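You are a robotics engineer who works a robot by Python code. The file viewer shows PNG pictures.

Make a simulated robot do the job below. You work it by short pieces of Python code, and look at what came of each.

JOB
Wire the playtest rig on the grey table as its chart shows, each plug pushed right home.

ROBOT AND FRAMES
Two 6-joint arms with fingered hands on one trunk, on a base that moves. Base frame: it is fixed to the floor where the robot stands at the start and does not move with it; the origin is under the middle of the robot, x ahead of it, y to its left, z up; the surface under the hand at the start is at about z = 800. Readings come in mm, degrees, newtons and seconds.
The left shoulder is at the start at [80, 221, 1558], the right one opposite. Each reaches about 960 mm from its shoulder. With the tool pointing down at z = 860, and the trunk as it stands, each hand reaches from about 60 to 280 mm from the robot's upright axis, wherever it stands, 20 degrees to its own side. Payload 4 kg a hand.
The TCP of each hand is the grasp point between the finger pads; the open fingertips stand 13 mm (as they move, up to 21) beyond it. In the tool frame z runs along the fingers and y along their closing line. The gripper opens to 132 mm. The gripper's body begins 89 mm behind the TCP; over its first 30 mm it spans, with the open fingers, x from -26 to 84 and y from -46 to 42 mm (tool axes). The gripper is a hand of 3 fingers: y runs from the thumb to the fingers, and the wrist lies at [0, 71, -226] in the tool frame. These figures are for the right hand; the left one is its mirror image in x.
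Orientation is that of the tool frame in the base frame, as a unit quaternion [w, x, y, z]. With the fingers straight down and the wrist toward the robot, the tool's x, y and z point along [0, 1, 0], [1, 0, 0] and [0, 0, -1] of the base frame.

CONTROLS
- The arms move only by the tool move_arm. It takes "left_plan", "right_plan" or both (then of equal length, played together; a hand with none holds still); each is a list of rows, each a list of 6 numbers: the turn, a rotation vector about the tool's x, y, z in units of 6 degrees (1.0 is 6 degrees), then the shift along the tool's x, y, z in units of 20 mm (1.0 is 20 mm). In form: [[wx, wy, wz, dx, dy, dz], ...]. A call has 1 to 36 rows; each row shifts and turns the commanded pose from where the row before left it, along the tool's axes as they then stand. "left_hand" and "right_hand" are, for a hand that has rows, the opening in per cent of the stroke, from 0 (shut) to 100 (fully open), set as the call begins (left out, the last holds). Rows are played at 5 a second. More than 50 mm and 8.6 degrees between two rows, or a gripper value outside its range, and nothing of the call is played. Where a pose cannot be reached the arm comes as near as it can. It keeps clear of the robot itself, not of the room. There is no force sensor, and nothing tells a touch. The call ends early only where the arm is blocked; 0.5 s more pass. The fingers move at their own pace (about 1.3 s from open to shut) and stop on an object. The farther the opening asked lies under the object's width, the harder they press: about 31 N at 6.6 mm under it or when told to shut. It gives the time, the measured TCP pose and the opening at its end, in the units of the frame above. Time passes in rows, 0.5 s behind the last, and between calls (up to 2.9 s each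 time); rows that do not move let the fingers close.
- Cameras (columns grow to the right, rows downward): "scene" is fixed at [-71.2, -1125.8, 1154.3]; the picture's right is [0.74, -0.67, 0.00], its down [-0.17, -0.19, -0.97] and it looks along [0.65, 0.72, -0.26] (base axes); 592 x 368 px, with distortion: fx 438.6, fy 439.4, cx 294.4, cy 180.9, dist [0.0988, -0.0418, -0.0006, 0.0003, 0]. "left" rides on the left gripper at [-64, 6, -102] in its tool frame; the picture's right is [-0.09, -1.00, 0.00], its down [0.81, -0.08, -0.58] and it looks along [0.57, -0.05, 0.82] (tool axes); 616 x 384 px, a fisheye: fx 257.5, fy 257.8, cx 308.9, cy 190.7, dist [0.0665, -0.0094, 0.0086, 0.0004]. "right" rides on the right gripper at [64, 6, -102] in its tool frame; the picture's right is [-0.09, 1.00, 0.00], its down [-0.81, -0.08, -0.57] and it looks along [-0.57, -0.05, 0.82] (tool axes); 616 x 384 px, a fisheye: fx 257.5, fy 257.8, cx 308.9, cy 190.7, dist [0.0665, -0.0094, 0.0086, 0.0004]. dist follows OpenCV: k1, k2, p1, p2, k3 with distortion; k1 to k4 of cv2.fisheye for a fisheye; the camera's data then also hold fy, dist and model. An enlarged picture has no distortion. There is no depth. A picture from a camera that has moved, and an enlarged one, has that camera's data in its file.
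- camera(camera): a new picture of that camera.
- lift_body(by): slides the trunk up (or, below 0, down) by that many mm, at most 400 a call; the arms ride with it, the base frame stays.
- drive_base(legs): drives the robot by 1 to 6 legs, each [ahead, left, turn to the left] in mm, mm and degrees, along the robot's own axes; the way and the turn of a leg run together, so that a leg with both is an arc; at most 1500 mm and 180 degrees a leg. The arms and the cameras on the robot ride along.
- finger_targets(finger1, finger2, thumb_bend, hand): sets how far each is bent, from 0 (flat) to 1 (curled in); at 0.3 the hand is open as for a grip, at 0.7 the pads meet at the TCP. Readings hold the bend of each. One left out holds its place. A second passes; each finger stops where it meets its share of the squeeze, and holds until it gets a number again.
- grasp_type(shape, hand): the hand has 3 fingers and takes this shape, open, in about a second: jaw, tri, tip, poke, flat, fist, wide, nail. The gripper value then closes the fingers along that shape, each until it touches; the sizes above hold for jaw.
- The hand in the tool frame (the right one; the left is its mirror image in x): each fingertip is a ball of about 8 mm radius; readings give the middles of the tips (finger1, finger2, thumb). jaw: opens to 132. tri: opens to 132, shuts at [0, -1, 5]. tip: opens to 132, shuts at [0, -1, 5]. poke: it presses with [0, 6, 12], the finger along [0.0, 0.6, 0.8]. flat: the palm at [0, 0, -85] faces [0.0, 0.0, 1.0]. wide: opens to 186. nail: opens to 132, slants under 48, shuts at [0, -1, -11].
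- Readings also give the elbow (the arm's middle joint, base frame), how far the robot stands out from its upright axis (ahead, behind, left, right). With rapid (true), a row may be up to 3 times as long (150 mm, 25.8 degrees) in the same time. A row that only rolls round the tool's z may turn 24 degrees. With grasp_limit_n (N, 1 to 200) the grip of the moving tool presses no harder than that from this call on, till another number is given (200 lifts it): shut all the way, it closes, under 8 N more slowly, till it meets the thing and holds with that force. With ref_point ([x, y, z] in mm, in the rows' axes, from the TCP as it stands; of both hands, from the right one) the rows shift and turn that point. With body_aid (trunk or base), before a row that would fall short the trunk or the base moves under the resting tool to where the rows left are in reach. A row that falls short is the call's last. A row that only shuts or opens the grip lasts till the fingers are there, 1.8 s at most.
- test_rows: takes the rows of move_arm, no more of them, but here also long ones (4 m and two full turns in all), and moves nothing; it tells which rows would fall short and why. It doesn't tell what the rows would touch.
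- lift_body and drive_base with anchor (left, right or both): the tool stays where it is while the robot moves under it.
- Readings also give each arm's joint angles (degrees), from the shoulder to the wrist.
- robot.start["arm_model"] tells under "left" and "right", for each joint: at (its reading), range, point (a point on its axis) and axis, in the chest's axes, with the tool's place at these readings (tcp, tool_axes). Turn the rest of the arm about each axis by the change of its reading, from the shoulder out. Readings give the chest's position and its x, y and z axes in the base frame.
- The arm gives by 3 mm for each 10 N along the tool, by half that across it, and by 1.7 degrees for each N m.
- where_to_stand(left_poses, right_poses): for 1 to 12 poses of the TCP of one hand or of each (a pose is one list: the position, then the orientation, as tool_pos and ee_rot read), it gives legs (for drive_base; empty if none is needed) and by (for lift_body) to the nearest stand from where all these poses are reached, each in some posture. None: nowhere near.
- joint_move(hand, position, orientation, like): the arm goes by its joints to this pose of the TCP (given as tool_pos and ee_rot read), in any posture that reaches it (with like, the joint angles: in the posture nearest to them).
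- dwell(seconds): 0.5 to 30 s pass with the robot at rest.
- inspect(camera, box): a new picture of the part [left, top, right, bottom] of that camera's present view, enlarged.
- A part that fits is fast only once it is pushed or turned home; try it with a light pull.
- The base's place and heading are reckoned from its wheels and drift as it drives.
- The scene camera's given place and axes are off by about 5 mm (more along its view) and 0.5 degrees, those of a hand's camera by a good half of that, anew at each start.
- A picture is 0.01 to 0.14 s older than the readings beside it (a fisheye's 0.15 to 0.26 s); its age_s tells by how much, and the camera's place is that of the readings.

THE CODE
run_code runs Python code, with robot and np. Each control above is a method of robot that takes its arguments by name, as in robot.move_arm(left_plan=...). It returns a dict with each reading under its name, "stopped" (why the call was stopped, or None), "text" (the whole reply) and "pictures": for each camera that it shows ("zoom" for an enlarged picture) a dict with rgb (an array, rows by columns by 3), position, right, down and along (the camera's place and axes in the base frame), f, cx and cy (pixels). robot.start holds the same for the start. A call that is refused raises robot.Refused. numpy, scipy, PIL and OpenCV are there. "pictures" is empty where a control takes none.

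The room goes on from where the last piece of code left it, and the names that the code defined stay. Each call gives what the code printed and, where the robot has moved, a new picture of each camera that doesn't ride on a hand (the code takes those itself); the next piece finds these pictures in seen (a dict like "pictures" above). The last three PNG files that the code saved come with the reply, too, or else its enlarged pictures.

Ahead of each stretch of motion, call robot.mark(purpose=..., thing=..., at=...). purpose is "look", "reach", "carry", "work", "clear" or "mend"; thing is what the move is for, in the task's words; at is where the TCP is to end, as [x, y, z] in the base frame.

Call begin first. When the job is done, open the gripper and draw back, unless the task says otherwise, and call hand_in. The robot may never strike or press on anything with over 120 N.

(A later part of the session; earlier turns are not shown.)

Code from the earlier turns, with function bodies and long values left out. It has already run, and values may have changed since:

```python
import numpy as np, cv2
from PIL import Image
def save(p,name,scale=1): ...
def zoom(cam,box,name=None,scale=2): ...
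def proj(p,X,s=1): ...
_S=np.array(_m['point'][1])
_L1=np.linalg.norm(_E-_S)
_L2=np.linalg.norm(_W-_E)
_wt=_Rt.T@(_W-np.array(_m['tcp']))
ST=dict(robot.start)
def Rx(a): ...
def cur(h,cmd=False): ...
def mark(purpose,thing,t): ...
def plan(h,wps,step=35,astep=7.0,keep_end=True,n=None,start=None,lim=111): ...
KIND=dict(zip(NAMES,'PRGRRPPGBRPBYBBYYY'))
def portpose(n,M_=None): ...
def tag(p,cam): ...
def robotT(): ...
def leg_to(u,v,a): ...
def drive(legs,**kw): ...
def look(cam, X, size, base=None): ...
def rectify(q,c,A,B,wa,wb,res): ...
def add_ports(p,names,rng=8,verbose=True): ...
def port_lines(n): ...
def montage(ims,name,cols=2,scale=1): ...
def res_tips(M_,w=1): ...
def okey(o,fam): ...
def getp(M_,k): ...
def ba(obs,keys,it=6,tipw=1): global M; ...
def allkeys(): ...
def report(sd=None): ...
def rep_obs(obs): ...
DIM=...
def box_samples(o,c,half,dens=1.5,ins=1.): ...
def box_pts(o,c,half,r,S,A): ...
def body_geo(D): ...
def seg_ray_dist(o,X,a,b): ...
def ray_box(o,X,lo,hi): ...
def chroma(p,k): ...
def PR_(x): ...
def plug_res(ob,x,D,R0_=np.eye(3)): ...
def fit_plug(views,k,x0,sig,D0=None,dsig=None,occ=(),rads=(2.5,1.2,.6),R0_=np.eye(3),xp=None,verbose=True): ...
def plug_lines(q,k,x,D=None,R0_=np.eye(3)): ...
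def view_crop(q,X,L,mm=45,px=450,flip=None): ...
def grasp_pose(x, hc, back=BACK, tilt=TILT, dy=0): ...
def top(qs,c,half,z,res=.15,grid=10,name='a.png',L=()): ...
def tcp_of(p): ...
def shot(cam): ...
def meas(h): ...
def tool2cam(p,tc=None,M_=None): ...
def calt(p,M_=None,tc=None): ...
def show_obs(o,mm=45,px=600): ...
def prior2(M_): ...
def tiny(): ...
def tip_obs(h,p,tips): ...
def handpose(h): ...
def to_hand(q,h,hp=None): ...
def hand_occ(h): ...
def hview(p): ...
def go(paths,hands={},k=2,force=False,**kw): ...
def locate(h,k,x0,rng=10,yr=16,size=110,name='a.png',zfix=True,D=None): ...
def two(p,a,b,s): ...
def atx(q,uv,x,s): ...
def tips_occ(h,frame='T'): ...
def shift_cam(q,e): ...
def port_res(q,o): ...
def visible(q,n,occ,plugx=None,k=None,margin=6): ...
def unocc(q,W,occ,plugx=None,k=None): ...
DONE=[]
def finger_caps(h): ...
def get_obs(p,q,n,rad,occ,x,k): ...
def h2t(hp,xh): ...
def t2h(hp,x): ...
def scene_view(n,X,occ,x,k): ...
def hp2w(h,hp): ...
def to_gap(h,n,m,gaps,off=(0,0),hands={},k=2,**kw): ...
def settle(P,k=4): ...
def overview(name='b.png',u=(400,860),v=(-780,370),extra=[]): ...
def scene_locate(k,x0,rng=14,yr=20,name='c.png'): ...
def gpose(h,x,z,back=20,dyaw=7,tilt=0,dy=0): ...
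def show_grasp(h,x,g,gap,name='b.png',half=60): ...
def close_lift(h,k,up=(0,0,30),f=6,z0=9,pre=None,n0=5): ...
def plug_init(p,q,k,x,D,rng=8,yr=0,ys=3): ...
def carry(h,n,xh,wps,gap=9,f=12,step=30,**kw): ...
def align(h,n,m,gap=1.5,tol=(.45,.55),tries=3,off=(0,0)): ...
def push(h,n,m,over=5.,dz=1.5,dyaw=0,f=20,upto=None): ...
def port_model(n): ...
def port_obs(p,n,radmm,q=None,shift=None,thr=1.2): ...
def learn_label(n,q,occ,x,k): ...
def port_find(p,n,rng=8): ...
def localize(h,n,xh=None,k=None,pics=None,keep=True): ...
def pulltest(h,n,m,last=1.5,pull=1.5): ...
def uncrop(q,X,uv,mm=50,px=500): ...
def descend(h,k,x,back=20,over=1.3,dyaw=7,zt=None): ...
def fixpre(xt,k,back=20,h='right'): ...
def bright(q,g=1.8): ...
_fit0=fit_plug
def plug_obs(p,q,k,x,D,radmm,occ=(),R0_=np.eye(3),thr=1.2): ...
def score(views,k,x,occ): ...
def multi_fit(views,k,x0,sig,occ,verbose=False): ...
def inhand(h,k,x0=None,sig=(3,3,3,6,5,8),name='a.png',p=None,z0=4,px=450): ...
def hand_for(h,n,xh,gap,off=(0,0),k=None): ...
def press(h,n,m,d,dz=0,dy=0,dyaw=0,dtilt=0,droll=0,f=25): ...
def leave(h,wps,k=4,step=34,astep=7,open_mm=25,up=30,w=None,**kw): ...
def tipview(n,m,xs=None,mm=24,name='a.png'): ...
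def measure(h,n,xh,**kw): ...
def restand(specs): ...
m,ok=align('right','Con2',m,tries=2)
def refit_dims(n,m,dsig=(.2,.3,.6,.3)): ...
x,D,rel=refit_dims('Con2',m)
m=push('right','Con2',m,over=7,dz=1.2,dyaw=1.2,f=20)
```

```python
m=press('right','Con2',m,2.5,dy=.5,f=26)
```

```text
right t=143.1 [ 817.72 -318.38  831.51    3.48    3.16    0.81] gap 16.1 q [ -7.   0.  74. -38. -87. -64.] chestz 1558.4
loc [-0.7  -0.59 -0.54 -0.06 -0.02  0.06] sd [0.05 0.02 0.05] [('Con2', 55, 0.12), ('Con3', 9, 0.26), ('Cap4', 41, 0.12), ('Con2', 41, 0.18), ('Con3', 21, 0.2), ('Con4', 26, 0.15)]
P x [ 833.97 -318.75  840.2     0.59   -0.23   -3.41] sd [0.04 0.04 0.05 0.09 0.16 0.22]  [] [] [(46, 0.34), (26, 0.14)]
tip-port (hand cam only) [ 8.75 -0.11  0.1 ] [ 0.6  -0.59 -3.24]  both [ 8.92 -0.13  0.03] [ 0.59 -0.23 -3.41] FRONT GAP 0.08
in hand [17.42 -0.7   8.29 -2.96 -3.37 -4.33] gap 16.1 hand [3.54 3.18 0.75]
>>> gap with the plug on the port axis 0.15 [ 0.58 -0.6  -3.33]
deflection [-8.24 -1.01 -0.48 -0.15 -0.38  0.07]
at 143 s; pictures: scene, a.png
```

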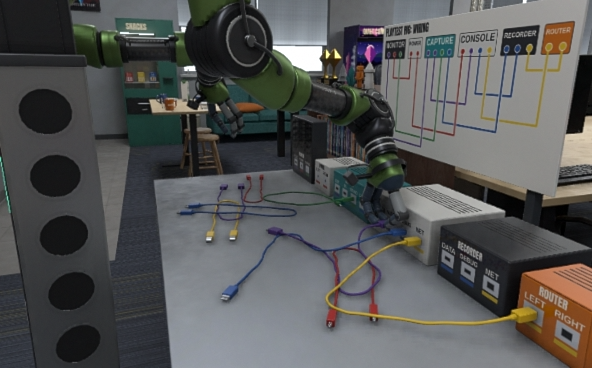

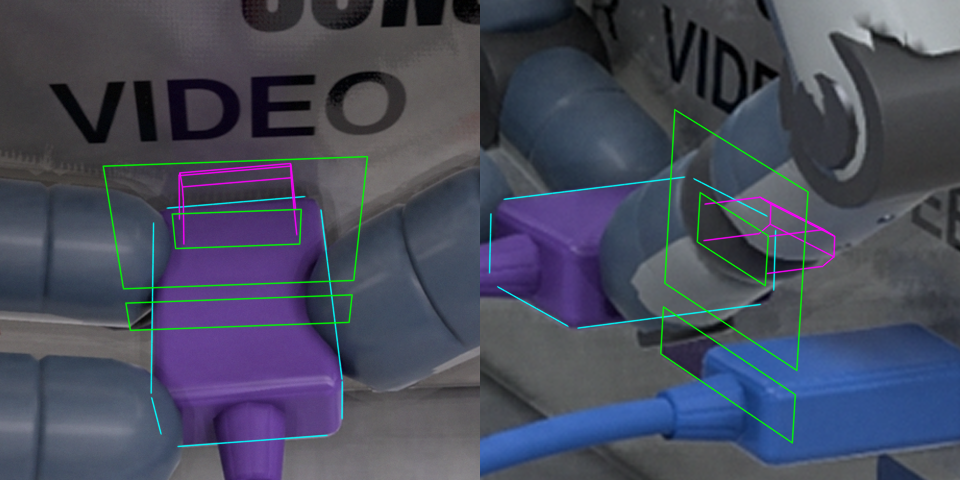

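```python
m=pulltest('right','Con2',m,last=0,pull=1.8)
DONE.append('Con2');ANG=np.zeros(3)
ps=tag(zoom('scene',[250,205,420,335]),'scene');save(ps,'b.png',2)
ps=look('scene',np.array([615,-205,806]),60);save(ps,'c.png',1)
```

```text
right t=144.6 [ 817.3  -317.85  832.17    3.5     3.29    0.81] gap 15.7 q [ -7.  -0.  76. -38. -88. -64.] chestz 1558.9
loc [-1.37 -0.77 -0.75  0.03 -0.12  0.03] sd [0.05 0.01 0.05] [('Con2', 56, 0.1), ('Con3', 9, 0.34), ('Cap4', 47, 0.1), ('Con2', 35, 0.16), ('Con3', 24, 0.17), ('Con4', 27, 0.15)]
P x [ 834.02 -318.74  840.18    0.28   -0.25   -2.86] sd [0.04 0.03 0.06 0.09 0.16 0.23]  [] [] [(44, 0.29), (25, 0.12)]
tip-port (hand cam only) [ 8.85 -0.14  0.  ] [ 0.3  -0.72 -2.6 ]  both [ 8.96 -0.17  0.  ] [ 0.28 -0.25 -2.86] FRONT GAP 0.04
in hand [18.52 -1.11  7.7  -3.26 -3.61 -3.89] gap 15.7 hand [3.54 3.42 0.84]
>>> gap with the plug on the port axis 0.09 [ 0.29 -0.54 -2.7 ]
deflection [ 0.73  0.37  0.44 -0.15 -0.14  0.15]
at 145 s; pictures: scene, a.png, b.png, c.png
```

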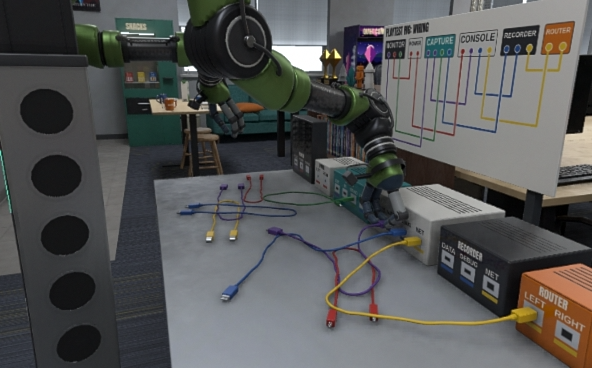

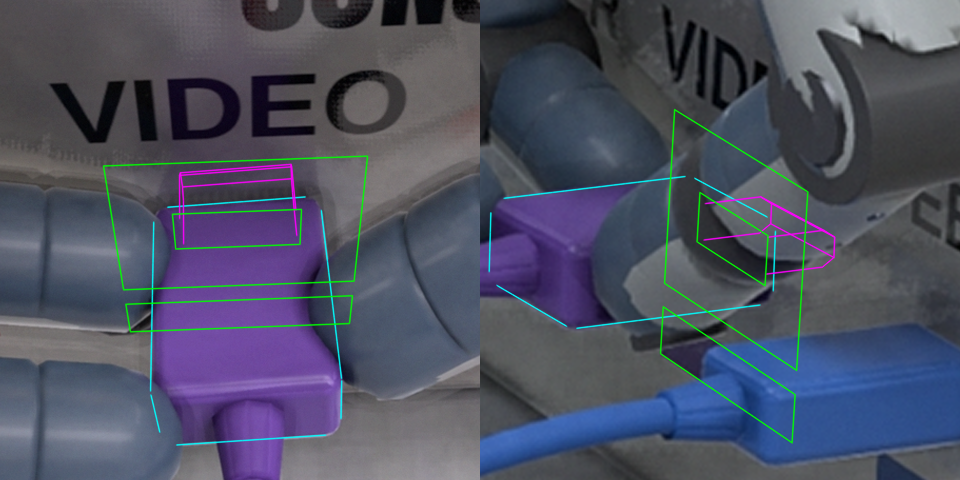

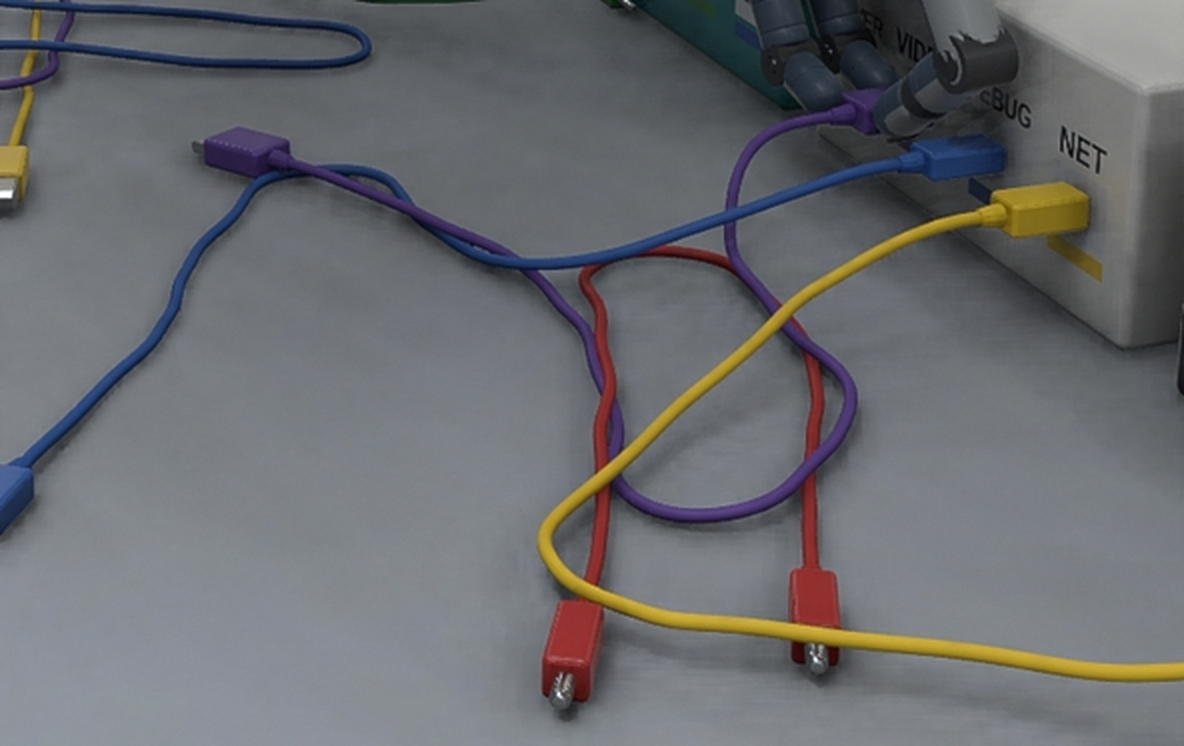

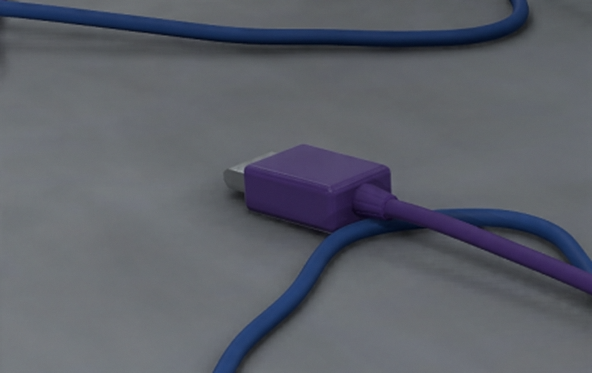

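```python
xb=scene_locate('P',[612,-192,115],name=None)
hov=gpose('right',xb,826,back=12,dyaw=3);print(hov)
mark('reach','other purple plug',hov)
leave('right',[[720,-270,880,55,0,2],hov+[22,-8,26,-16,0,0],hov],open_mm=29.5,w=19.8)
xb,_=locate('right','P',xb,6,8)
show_grasp('right',xb,gpose('right',xb,0,20,3),29.5)
```

```text
P x [ 612.68 -192.74  805.97  122.19   -2.06    1.93] sd [0.25 0.76 0.3  1.26 0.54 0.37]  [] [] [(49, 0.15)]
[ 619.07 -202.89  826.    125.19    0.      2.3 ]
right 21 rows; margins [26, 24, 20, 22, 25, 28, 31, 33, 36, 39, 42, 45, 44, 44, 43, 42, 42, 41, 39, 33, 28, 25]
right t=151.6 [ 622.88 -204.66  822.96  125.26    0.02    2.31] gap 29.2 q [ -40.  -26.   96.  -21.  -36. -147.] chestz 1558.1
P x [ 614.43 -192.25  804.61  119.89   -3.47    0.45] sd [0.04 0.05 0.1  0.08 0.36 0.31]  [] [] [(74, 0.15)]
at 152 s; pictures: scene, a.png, b.png
```

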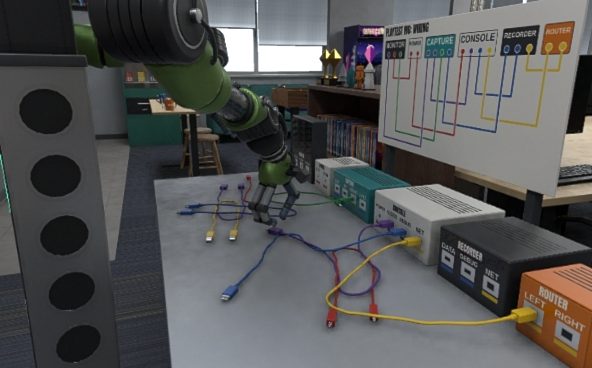

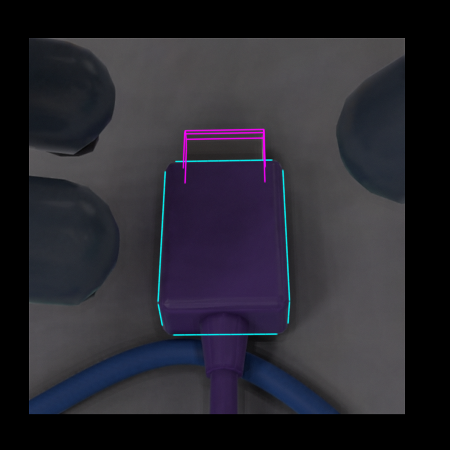

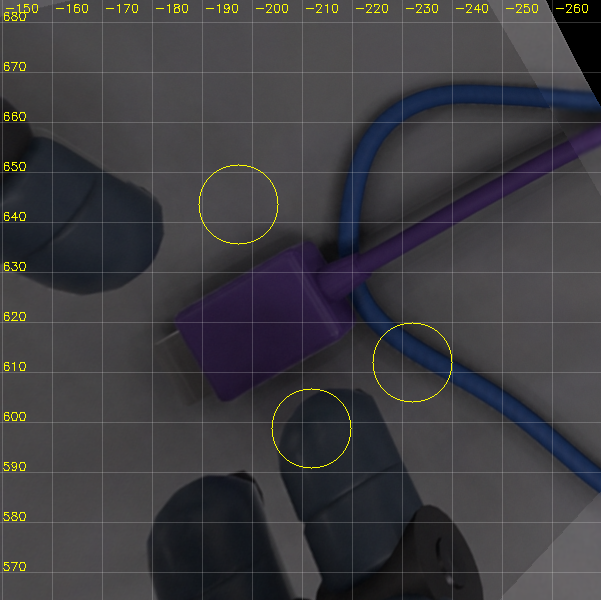

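```python
def sweep_down(h,k,x,b0,b1=25,back=20.5,dyaw=5,dy=0,zt=None):
    zc=(x[2]-DIM[k][2]/2 if zt is None else zt)-2.65
    a=gpose(h,x,zc+.2,back=b0,dyaw=min(dyaw,3),dy=dy);b=gpose(h,x,zc+.2,back=b1,dyaw=dyaw);c=gpose(h,x,zc-1.2,back=back,dyaw=dyaw)
    P=np.vstack([plan(h,[a+[0,0,13,0,0,0],a],step=11),np.linspace(a,b,int(np.ceil((b1-b0)/8))+1)[1:],c]);go({h:P},k=3)
    xt,p,im=inhand(h,k,z0=2.65+DIM[k][2]/2,name=None);print('table in hand',xt[2]-DIM[k][2]/2)
    pw=look(h,cur(h)[:3],220);montage([im,cv2.resize(bright(pw,1.5)['rgb'][::-1,::-1].copy(),(450,450))],'c.png');return xt
xt=sweep_down('right','P',xb,6,26,21,dyaw=4)
print(fixpre(xt,'P',20))
```

```text
right 5 rows; margins [23, 26, 31, 33, 34, 34]
right t=154.3 [ 622.56 -210.63  799.67  123.72    0.2     2.1 ] gap 29.2 q [ -40.  -24.   90.  -24.  -32. -142.] chestz 1558.1
[70] [20.16 -2.53  7.36 -4.14 -4.04 -2.13]
table in hand 1.963321292499451
None
at 154 s; pictures: scene, c.png
```

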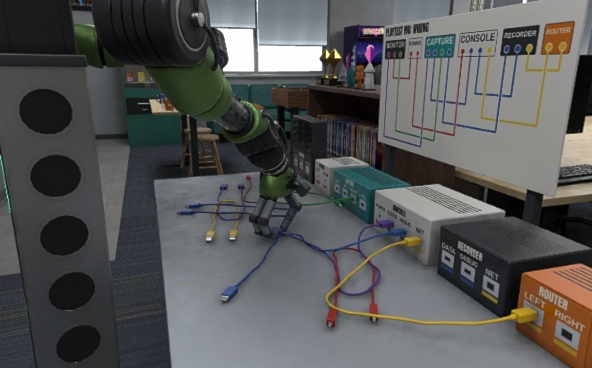

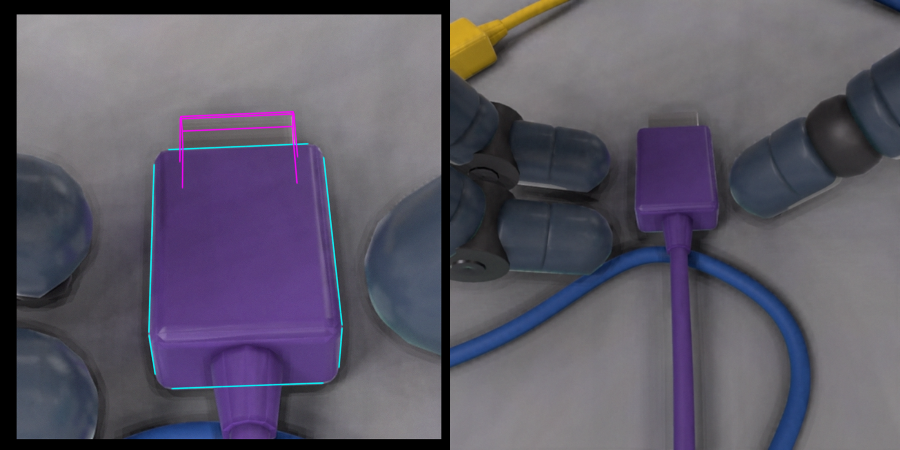

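```python
xh=close_lift('right','P',pre=(0,-1,1.5),z0=8.3,up=(3,3,32),n0=4)
if abs(xh[5])<10 and 17<xh[0]<23:
    m=carry('right','Cap2',xh,[[650,-175,865,88,0,2],[710,-120,872,35,0,2]],gap=11,f=11)
```

```text
right t=158.0 [ 625.79 -207.25  830.84  123.84    0.09    2.37] gap 13.2 q [ -39.  -26.   97.  -21.  -38. -147.] chestz 1558.0
[[10.7, 13.6, -11.9], [-12.0, 16.0, -9.7], [0.3, -14.6, -12.2]]
[32] [ 20.22  -2.03   6.73 -10.23  -2.17  -4.99]
right 21 rows; margins [23, 29, 38, 42, 44, 45, 47, 46, 41, 37, 33, 30, 26, 23, 20, 17, 16, 15, 16, 18, 21, 22]
right t=162.9 [792.38 -93.32 833.38  10.51   2.97   4.18] gap 12.9 q [-34.  17.  53. -29. -93. -46.] chestz 1559.3
[30] [ 20.35  -1.86   6.92 -10.03  -2.03  -7.65]
loc [ 0.21 -0.79 -0.68 -0.02  0.16  0.03] sd [0.04 0.03 0.05] [('Cap1', 25, 0.15), ('Cap2', 41, 0.2), ('Cap3', 19, 0.11), ('Pow1', 19, 0.35), ('Cap1', 28, 0.18), ('Cap2', 57, 0.23), ('Cap3', 43, 0.22), ('Cap4', 19, 0.17)]
label points 50
P x [812.52 -92.85 840.59   0.61  -0.34  -2.67] sd [0.05 0.03 0.07 0.11 0.18 0.28]  [] [] [(35, 0.23), (22, 0.25)]
tip-port (hand cam only) [-11.95   1.17   0.35] [ 0.51  0.07 -3.01]  both [-12.11   1.19   0.41] [ 0.61 -0.34 -2.67] FRONT GAP 21.11
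in hand [20.21 -1.82  7.05 -9.93 -2.39 -7.28] gap 12.9 hand [10.53  2.81  4.19]
at 163 s; pictures: scene, a.png
```

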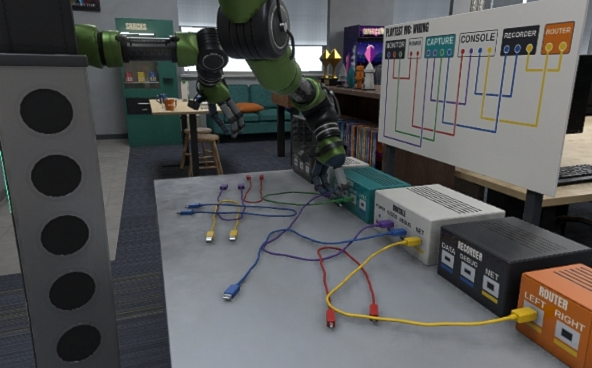

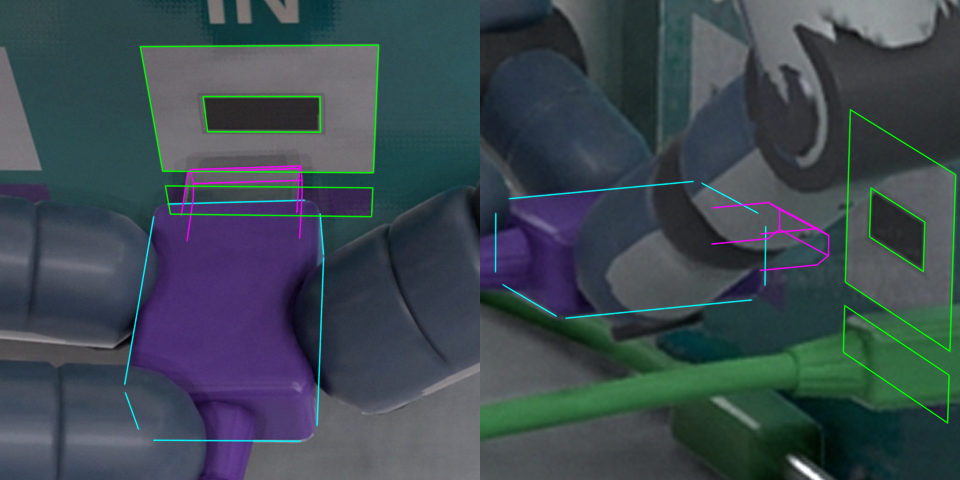

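```python
import inspect as _I, types
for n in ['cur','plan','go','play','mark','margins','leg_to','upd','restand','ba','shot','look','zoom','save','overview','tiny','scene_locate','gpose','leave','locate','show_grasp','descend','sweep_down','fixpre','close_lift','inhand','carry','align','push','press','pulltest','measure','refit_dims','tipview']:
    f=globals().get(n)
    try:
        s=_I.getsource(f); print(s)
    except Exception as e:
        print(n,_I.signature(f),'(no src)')
print(cur('right'),cur('left'),DONE,ANG)
```

```text
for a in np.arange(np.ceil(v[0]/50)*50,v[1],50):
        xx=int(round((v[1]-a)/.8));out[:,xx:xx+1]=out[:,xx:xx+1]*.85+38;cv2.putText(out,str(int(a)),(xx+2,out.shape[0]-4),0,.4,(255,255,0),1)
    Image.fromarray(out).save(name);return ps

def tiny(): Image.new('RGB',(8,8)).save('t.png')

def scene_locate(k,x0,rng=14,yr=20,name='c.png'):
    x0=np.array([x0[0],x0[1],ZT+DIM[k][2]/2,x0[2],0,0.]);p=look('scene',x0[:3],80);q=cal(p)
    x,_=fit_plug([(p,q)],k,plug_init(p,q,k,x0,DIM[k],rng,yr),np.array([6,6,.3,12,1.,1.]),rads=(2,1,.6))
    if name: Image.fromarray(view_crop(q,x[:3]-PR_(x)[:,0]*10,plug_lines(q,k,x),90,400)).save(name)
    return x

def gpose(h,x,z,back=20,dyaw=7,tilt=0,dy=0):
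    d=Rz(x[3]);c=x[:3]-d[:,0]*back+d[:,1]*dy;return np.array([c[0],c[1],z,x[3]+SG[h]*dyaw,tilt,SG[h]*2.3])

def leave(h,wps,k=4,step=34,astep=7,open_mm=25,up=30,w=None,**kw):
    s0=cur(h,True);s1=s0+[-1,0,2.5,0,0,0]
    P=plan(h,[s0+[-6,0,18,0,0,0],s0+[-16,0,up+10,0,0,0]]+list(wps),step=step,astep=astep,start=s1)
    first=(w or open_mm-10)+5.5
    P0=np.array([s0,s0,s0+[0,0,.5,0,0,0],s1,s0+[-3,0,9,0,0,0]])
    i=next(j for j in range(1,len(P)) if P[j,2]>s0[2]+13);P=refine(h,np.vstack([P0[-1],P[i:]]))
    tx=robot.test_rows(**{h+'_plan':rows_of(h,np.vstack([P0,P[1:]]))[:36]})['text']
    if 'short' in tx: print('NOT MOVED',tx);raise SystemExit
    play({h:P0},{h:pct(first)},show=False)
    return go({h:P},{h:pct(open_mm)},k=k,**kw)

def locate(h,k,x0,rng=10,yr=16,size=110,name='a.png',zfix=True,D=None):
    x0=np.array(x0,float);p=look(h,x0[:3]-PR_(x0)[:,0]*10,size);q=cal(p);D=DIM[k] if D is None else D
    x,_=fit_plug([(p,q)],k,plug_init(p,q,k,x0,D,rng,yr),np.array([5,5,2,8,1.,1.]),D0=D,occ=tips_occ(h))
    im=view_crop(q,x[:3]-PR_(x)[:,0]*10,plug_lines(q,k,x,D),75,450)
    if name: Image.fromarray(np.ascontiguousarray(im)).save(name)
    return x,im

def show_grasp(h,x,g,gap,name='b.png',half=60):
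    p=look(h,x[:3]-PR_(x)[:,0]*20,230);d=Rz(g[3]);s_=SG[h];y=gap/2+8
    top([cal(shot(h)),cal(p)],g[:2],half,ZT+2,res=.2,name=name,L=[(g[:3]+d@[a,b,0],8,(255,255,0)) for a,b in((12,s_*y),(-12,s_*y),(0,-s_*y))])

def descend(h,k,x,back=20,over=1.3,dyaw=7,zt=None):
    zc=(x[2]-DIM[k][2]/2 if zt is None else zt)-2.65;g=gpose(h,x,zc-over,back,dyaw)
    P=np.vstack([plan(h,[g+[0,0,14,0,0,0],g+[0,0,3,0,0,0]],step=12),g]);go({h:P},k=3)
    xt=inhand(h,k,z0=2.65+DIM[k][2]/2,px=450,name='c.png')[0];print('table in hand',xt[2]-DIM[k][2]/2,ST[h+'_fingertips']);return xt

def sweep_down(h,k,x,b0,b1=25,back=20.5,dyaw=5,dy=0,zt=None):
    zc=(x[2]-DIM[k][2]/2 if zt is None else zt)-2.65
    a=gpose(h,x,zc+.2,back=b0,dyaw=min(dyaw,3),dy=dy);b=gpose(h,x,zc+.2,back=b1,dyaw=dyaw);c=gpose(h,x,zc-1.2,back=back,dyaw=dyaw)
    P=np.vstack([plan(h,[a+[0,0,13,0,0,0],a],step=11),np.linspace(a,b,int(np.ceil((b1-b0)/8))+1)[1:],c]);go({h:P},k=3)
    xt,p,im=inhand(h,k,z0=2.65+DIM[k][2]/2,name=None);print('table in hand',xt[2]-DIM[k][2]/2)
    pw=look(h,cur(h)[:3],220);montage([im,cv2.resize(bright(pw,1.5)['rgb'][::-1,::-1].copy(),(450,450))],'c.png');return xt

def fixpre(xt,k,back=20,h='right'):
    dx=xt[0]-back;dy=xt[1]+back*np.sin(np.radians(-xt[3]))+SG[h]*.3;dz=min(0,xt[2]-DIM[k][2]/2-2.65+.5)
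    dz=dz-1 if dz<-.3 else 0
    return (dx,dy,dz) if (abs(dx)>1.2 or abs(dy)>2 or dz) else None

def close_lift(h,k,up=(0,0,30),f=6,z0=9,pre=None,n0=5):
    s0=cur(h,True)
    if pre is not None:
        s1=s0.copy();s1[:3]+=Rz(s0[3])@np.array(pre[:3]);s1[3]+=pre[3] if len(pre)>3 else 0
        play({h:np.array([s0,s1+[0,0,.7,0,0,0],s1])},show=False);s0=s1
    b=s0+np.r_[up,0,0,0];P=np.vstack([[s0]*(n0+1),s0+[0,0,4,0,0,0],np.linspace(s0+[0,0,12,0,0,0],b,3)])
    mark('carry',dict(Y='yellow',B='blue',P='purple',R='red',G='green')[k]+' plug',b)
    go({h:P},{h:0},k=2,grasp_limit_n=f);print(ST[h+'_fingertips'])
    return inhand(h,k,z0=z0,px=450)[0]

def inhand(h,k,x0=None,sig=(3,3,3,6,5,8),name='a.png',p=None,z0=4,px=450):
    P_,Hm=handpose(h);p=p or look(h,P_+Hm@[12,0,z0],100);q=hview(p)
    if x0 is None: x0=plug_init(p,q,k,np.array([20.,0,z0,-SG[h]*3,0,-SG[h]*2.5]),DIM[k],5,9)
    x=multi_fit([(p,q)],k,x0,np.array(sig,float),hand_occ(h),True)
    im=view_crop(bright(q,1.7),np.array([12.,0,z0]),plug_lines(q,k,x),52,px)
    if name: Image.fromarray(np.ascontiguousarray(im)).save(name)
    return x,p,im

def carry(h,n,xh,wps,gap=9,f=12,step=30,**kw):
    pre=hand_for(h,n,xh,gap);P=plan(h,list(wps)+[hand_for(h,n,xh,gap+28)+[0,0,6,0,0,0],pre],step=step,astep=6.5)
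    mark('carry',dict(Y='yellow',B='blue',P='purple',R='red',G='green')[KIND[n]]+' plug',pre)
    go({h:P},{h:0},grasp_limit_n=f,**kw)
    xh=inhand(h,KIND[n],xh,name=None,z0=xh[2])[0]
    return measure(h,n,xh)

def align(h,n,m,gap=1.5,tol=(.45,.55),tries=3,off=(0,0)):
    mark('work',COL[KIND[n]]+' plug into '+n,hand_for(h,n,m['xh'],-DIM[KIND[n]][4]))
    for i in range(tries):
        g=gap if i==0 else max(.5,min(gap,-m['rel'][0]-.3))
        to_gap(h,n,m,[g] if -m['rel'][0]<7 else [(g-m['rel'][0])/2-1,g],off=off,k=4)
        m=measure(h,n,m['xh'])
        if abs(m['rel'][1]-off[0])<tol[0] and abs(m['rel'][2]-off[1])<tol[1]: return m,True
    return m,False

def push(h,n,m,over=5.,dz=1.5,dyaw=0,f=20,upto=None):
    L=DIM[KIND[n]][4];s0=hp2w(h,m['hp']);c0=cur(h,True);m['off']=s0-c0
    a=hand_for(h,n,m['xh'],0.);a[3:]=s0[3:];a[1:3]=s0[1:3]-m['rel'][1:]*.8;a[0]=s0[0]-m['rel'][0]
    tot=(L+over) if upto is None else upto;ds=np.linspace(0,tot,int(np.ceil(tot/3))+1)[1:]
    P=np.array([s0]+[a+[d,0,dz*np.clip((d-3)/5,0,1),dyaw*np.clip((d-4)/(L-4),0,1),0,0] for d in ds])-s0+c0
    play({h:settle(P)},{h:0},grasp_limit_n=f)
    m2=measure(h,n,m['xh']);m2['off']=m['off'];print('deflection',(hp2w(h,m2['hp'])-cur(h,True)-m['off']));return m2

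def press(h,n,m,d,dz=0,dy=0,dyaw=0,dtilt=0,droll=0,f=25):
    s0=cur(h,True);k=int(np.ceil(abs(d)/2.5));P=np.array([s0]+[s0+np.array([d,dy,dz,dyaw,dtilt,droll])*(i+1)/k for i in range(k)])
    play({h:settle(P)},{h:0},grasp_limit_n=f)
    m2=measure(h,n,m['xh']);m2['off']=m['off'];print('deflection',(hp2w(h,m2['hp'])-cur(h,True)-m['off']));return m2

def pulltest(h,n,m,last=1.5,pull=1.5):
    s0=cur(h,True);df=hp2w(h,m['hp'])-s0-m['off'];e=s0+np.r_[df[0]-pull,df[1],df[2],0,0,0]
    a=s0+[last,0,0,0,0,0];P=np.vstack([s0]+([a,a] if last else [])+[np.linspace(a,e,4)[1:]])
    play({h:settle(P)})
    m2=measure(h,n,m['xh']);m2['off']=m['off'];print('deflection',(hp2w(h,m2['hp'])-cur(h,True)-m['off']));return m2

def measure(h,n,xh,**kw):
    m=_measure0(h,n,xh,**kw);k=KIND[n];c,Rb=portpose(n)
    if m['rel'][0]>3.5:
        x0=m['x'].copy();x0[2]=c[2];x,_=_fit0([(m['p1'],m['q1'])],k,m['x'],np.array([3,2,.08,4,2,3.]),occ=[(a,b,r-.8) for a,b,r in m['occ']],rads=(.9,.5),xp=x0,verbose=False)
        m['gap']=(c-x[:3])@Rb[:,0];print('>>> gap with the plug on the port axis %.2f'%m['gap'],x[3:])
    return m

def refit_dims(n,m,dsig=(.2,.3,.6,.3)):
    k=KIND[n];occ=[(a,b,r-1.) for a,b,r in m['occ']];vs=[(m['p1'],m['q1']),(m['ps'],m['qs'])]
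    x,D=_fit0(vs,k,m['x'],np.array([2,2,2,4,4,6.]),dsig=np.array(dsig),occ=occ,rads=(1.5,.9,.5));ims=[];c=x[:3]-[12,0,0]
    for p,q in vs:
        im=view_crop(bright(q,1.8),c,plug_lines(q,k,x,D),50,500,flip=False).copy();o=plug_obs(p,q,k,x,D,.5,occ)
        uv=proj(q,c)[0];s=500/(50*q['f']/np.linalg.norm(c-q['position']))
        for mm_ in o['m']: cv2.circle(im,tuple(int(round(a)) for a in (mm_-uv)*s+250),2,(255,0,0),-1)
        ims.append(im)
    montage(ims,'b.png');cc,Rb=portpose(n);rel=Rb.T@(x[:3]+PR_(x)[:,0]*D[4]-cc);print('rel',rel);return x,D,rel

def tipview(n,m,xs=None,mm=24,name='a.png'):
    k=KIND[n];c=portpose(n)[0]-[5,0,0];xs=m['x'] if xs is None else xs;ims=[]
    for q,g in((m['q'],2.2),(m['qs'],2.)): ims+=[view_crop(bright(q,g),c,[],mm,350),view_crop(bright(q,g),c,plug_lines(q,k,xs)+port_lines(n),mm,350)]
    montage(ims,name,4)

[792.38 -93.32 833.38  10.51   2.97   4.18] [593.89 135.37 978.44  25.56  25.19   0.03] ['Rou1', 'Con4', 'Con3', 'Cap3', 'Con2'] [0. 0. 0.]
at 163 s; pictures: none, as the robot has not moved
```

```python
ANG=np.array([-1.5,0,-1.5]); m,ok=align('right','Cap2',m,tries=2); print(ok,cur('right'))
```

```text
right t=164.7 [803.37 -92.92 832.41   8.59   3.7    5.46] gap 12.9 q [-32.  18.  53. -28. -92. -45.] chestz 1559.3
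loc [ 0.02 -1.44  0.22 -0.04  0.05  0.03] sd [0.05 0.02 0.04] [('Cap2', 74, 0.12), ('Cap3', 14, 0.15), ('Pow1', 23, 0.14), ('Cap1', 7, 0.2), ('Cap2', 60, 0.16), ('Cap3', 33, 0.19), ('Cap4', 32, 0.09)]
P x [823.24 -93.98 840.77  -1.4    0.    -1.41] sd [0.06 0.05 0.07 0.14 0.16 0.29]  [] [] [(32, 0.17), (23, 0.08)]
tip-port (hand cam only) [-1.32 -0.27  0.61] [-1.41  0.18 -1.5 ]  both [-1.39 -0.28  0.63] [-1.4   0.   -1.41] FRONT GAP 10.39
in hand [20.17 -1.82  7.07 -9.98 -2.64 -7.39] gap 12.9 hand [8.62 3.64 5.43]
right t=165.7 [802.98 -92.86 832.39   8.6    3.68   5.46] gap 12.9 q [-32.  18.  53. -28. -92. -45.] chestz 1559.2
loc [-0.12 -1.43  0.5  -0.03 -0.05  0.03] sd [0.05 0.02 0.04] [('Cap2', 73, 0.16), ('Cap3', 18, 0.22), ('Pow1', 20, 0.22), ('Cap1', 6, 0.19), ('Cap2', 67, 0.19), ('Cap3', 35, 0.24), ('Cap4', 36, 0.1)]
P x [822.76 -93.92 841.01  -1.45   0.19  -1.46] sd [0.06 0.05 0.07 0.14 0.18 0.27]  [] [] [(31, 0.13), (23, 0.12)]
tip-port (hand cam only) [-1.85 -0.23  0.92] [-1.49  0.33 -1.6 ]  both [-1.87 -0.23  0.91] [-1.45  0.19 -1.46] FRONT GAP 10.87
in hand [ 20.22  -1.83   7.04 -10.03  -2.52  -7.45] gap 12.9 hand [8.63 3.72 5.42]
False [802.98 -92.86 832.39   8.6    3.68   5.46]
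at 166 s; pictures: scene, a.png
```

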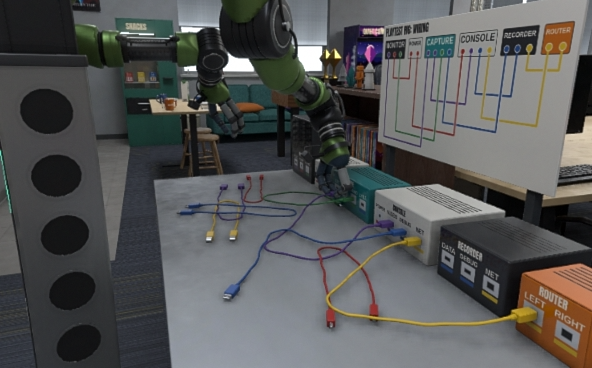

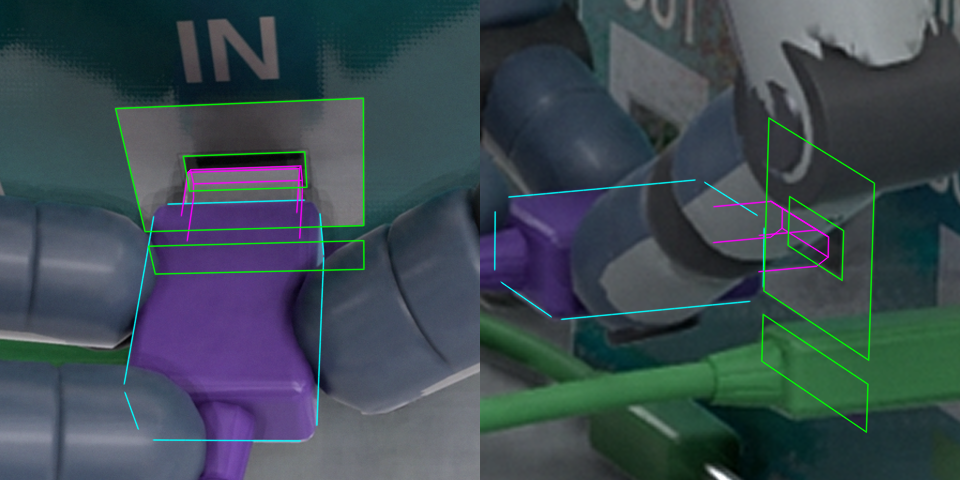

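```python
m=push('right','Cap2',m,over=7,dz=1.2,dyaw=-1,f=18)
```

```text
right t=167.8 [813.99 -94.34 830.21   7.9    3.38   5.15] gap 13.0 q [-31.  21.  48. -28. -90. -45.] chestz 1558.6
loc [-0.14 -0.13  0.67  0.06 -0.07  0.01] sd [0.05 0.01 0.04] [('Cap2', 63, 0.14), ('Cap3', 12, 0.26), ('Pow1', 13, 0.11), ('Pow2', 35, 0.19), ('Cap2', 53, 0.13), ('Cap3', 19, 0.39), ('Cap4', 54, 0.09)]
P x [833.38 -93.78 839.92  -1.51   1.32  -2.85] sd [0.05 0.03 0.06 0.1  0.17 0.24]  [] [] [(35, 0.13), (20, 0.09)]
tip-port (hand cam only) [ 8.74 -0.13 -0.02] [-1.51  1.23 -2.78]  both [ 8.75 -0.12 -0.  ] [-1.51  1.32 -2.85] FRONT GAP 0.25
in hand [19.95 -1.19  8.01 -9.28 -1.24 -8.54] gap 13.0 hand [7.92 3.46 5.2 ]
>>> gap with the plug on the port axis 0.42 [-1.39  0.93 -2.62]
deflection [-6.88 -0.35 -2.49  0.29 -0.26 -0.23]
at 168 s; pictures: scene, a.png
```

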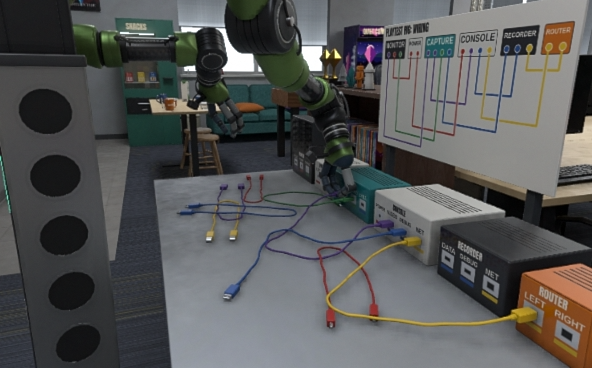

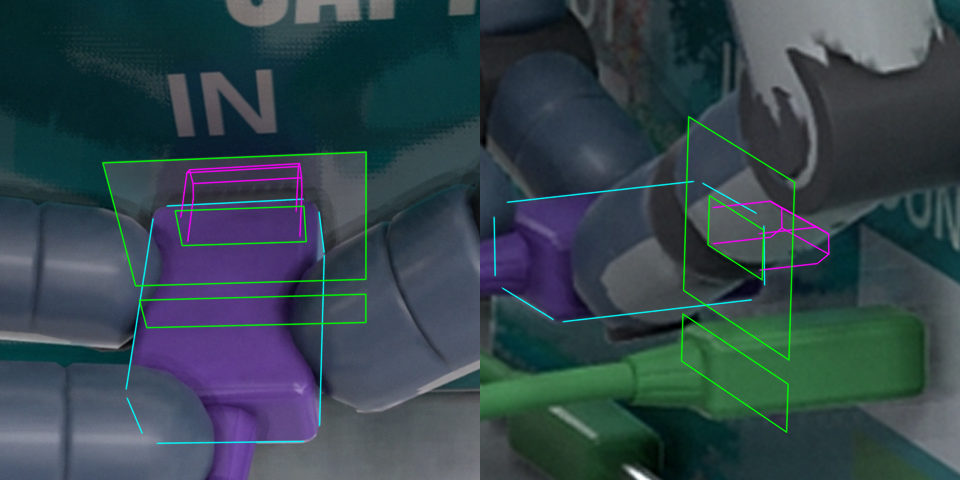

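```python
m=press('right','Cap2',m,2.0,dz=.3,f=20)
```

```text
right t=168.9 [814.18 -94.39 830.29   7.98   3.29   5.11] gap 13.5 q [-31.  21.  48. -28. -90. -45.] chestz 1558.2
loc [-0.18 -0.23  0.69  0.03 -0.01  0.02] sd [0.05 0.02 0.04] [('Cap2', 65, 0.16), ('Cap3', 12, 0.16), ('Pow1', 14, 0.08), ('Pow2', 27, 0.16), ('Cap2', 55, 0.13), ('Cap3', 16, 0.23), ('Cap4', 57, 0.09)]
P x [833.58 -93.76 840.    -1.06   0.75  -3.2 ] sd [0.05 0.03 0.06 0.11 0.17 0.25]  [] [] [(35, 0.18), (22, 0.08)]
tip-port (hand cam only) [ 8.89 -0.03  0.  ] [-1.03  0.56 -3.14]  both [ 8.95 -0.03 -0.01] [-1.06  0.75 -3.2 ] FRONT GAP 0.04
in hand [20.   -1.06  8.02 -8.96 -1.71 -8.79] gap 13.5 hand [8.   3.3  5.14]
>>> gap with the plug on the port axis 0.16 [-0.99  0.58 -3.1 ]
deflection [-8.74 -0.51 -2.68  0.37 -0.42 -0.28]
at 169 s; pictures: scene, a.png
```

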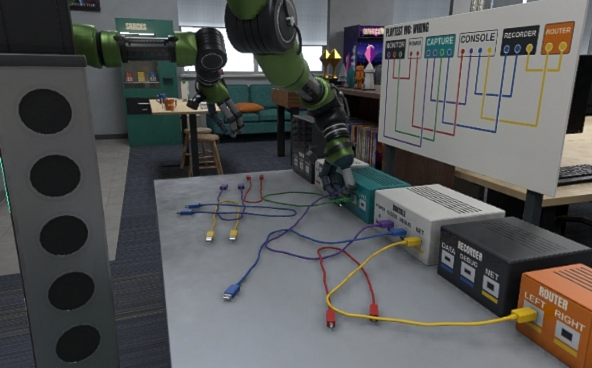

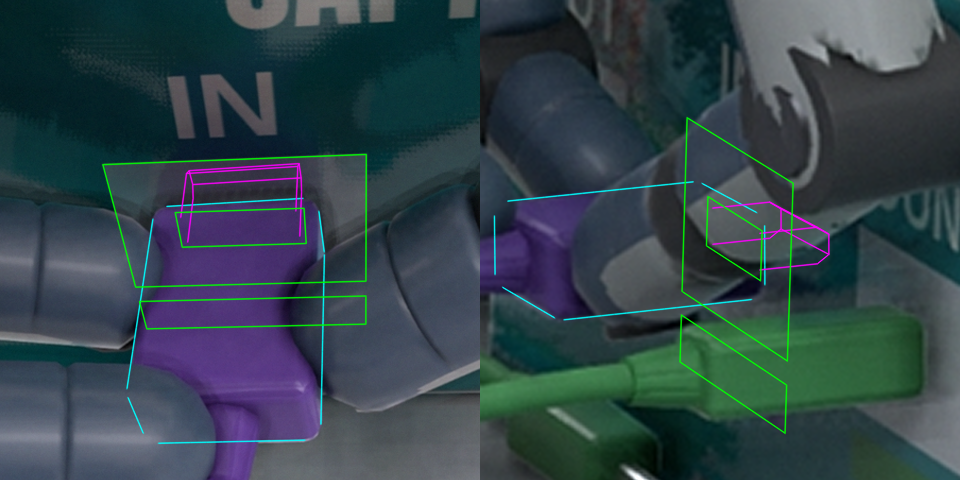

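```python
m=pulltest('right','Cap2',m,last=0,pull=1.5)
ps=overview()
```

```text
right t=170.4 [813.19 -93.61 831.18   7.73   3.59   5.52] gap 13.6 q [-31.  20.  49. -28. -90. -44.] chestz 1558.6
loc [ 0.51 -0.95 -0.49 -0.14 -0.06  0.02] sd [0.05 0.02 0.04] [('Cap2', 60, 0.14), ('Cap3', 12, 0.16), ('Pow1', 12, 0.1), ('Pow2', 34, 0.16), ('Cap2', 55, 0.13), ('Cap3', 22, 0.18), ('Cap4', 54, 0.1)]
P x [833.58 -93.82 839.97  -0.77   1.15  -3.28] sd [0.05 0.03 0.07 0.1  0.17 0.25]  [] [] [(33, 0.19), (24, 0.12)]
tip-port (hand cam only) [ 8.95 -0.04  0.02] [-0.76  1.16 -3.32]  both [ 8.95 -0.04  0.01] [-0.77  1.15 -3.28] FRONT GAP 0.05
in hand [20.35 -1.05  8.14 -8.38 -1.66 -9.13] gap 13.6 hand [7.76 3.63 5.37]
>>> gap with the plug on the port axis 0.19 [-0.68  0.92 -3.17]
deflection [ 1.21  0.04 -0.29  0.12 -0.09 -0.05]
at 170 s; pictures: scene, a.png, b.png
```

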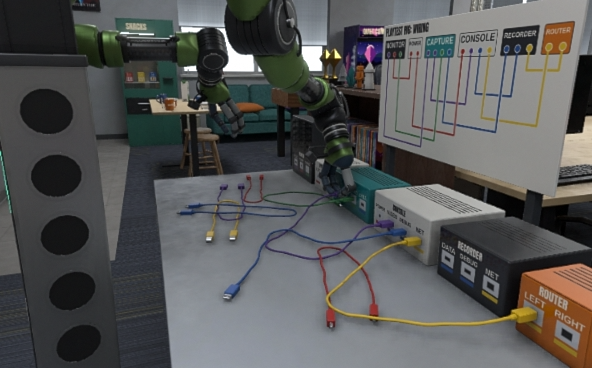

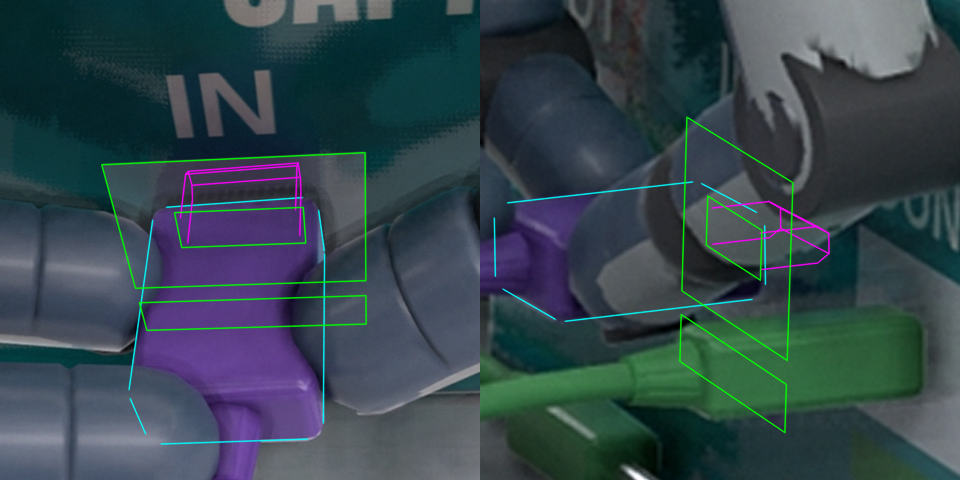

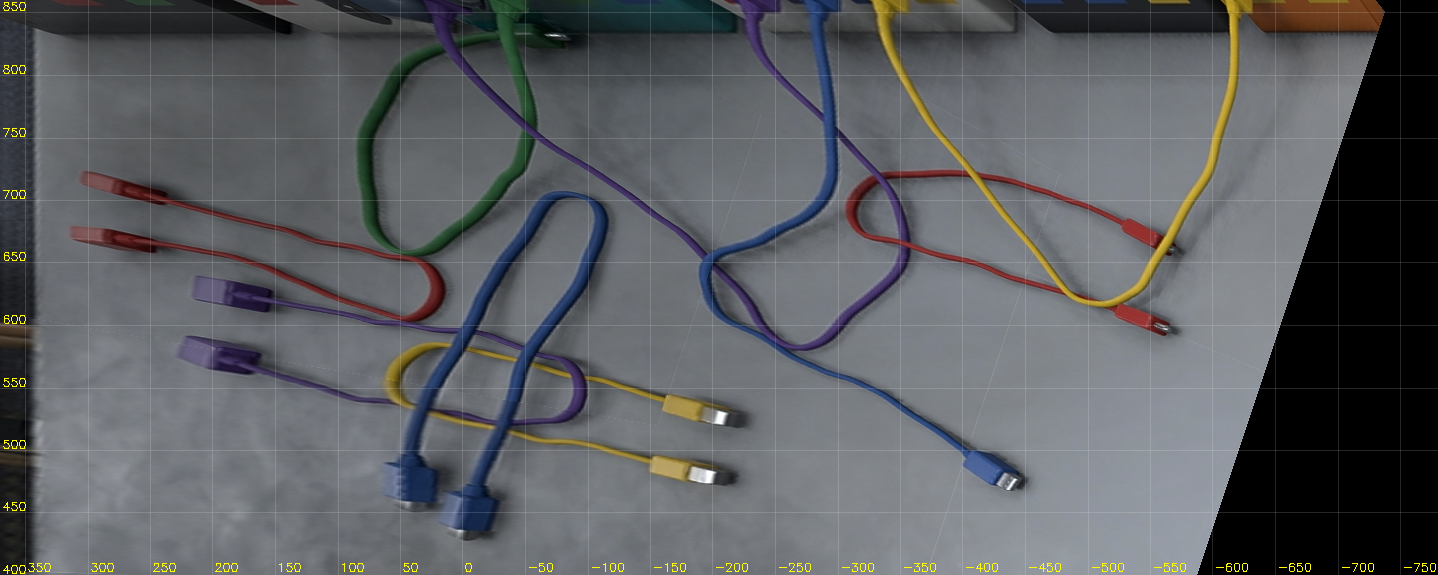

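```python
DONE.append('Cap2');ANG=np.zeros(3)
print(robotT(), ST['chest position'],ST['chest axes'])
p=look('scene',np.array([550,-10,803.]),120);save(p,'a.png',2)
```

```text
[ 334.34 -200.66   15.23] [227.4, -320.5, 1558.6] [[0.9895, -0.1446, -0.0008], [0.1446, 0.9895, -0.0004], [0.0009, 0.0003, 1.0]]
at 170 s; pictures: a.png
```

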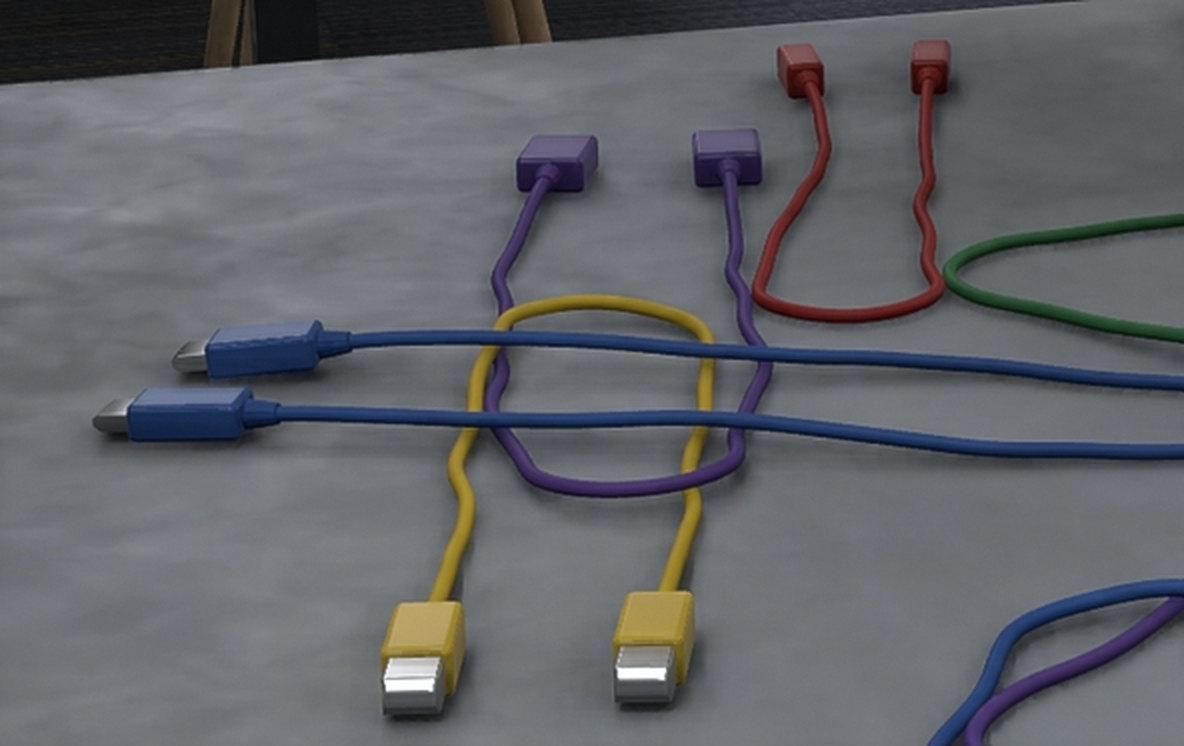

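```python
PL=dict(B1b=('B',448,-12,165),B1a=('B',470,30,165),B2b=('B',478,-430,-130),Y2a=('Y',528,-190,-100),Y2b=('Y',480,-180,-100),R2a=('R',665,-555,-115),R2b=('R',605,-545,-110),P1a=('P',630,205,80),P1b=('P',580,215,75),R1a=('R',672,300,85),R1b=('R',715,292,80))
XP={};ims=[]
for n,(k,u,v,y) in PL.items():
    if n[0]=='B' and n!='B2b': u-=8
    XP[n]=scene_locate(k,[u,v,y],name='c.png');ims.append(cv2.resize(np.array(Image.open('c.png')),(300,300)));print(n,XP[n])
montage(ims+[ims[0]*0],'a.png',4)
print(_L1,_L2,_S,_wt)
```

```text
B x [438.17  -9.04 805.52 157.2   -1.65   2.13] sd [0.16 0.92 0.3  1.26 0.39 0.51]  [] [] [(44, 0.14)]
B1b [438.17  -9.04 805.52 157.2   -1.65   2.13]
B x [460.11  33.06 805.57 166.78  -2.82   0.78] sd [0.16 0.98 0.3  1.6  0.6  0.69]  [] [] [(37, 0.26)]
B1a [460.11  33.06 805.57 166.78  -2.82   0.78]
B x [ 477.02 -438.47  805.37 -124.06    0.5     2.02] sd [0.15 0.55 0.29 0.3  0.36 0.62]  [] [] [(58, 0.25)]
B2b [ 477.02 -438.47  805.37 -124.06    0.5     2.02]
Y x [ 530.76 -187.96  806.48 -105.4     0.05   -0.01] sd [0.9  3.06 0.3  0.73 0.99 1.  ]  [] [] [(14, 0.06)]
Y2a [ 530.76 -187.96  806.48 -105.4     0.05   -0.01]
Y x [ 482.72 -179.24  806.48 -103.08    0.01   -0.  ] sd [1.27 5.87 0.3  1.43 1.   1.  ]  [] [] [(6, 0.12)]
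Y2b [ 482.72 -179.24  806.48 -103.08    0.01   -0.  ]
R x [ 661.31 -566.41  806.46 -117.89    0.11    0.94] sd [0.99 1.81 0.3  0.19 0.99 0.35]  [] [] [(42, 0.12)]
R2a [ 661.31 -566.41  806.46 -117.89    0.11    0.94]
R x [ 600.26 -555.05  806.58 -111.52   -0.19    4.94] sd [0.97 2.51 0.3  0.21 0.99 0.41]  [] [] [(38, 0.31)]
R2b [ 600.26 -555.05  806.58 -111.52   -0.19    4.94]
P x [625.5  187.33 805.91  79.6   -0.67  -0.68] sd [0.23 1.1  0.29 0.36 0.38 0.55]  [] [] [(50, 0.17)]
P1a [625.5  187.33 805.91  79.6   -0.67  -0.68]
P x [578.95 196.37 805.91  70.32  -0.63  -0.52] sd [0.22 1.1  0.29 0.38 0.44 0.64]  [] [] [(60, 0.11)]
P1b [578.95 196.37 805.91  70.32  -0.63  -0.52]
R x [670.36 278.58 806.41  77.6    0.01  -0.24] sd [0.31 1.28 0.29 0.44 1.   0.82]  [] [] [(33, 0.07)]
R1a [670.36 278.58 806.41  77.6    0.01  -0.24]
R x [709.95 271.15 806.39  74.93   0.09   0.91] sd [0.33 1.23 0.29 0.34 0.99 0.56]  [] [] [(54, 0.13)]
R1b [709.95 271.15 806.39  74.93   0.09   0.91]
376.8911779280592 344.10151118528967 [  74.5 -220.2    0.5] [   0.01   70.73 -225.59]
at 170 s; pictures: c.png, a.png
```

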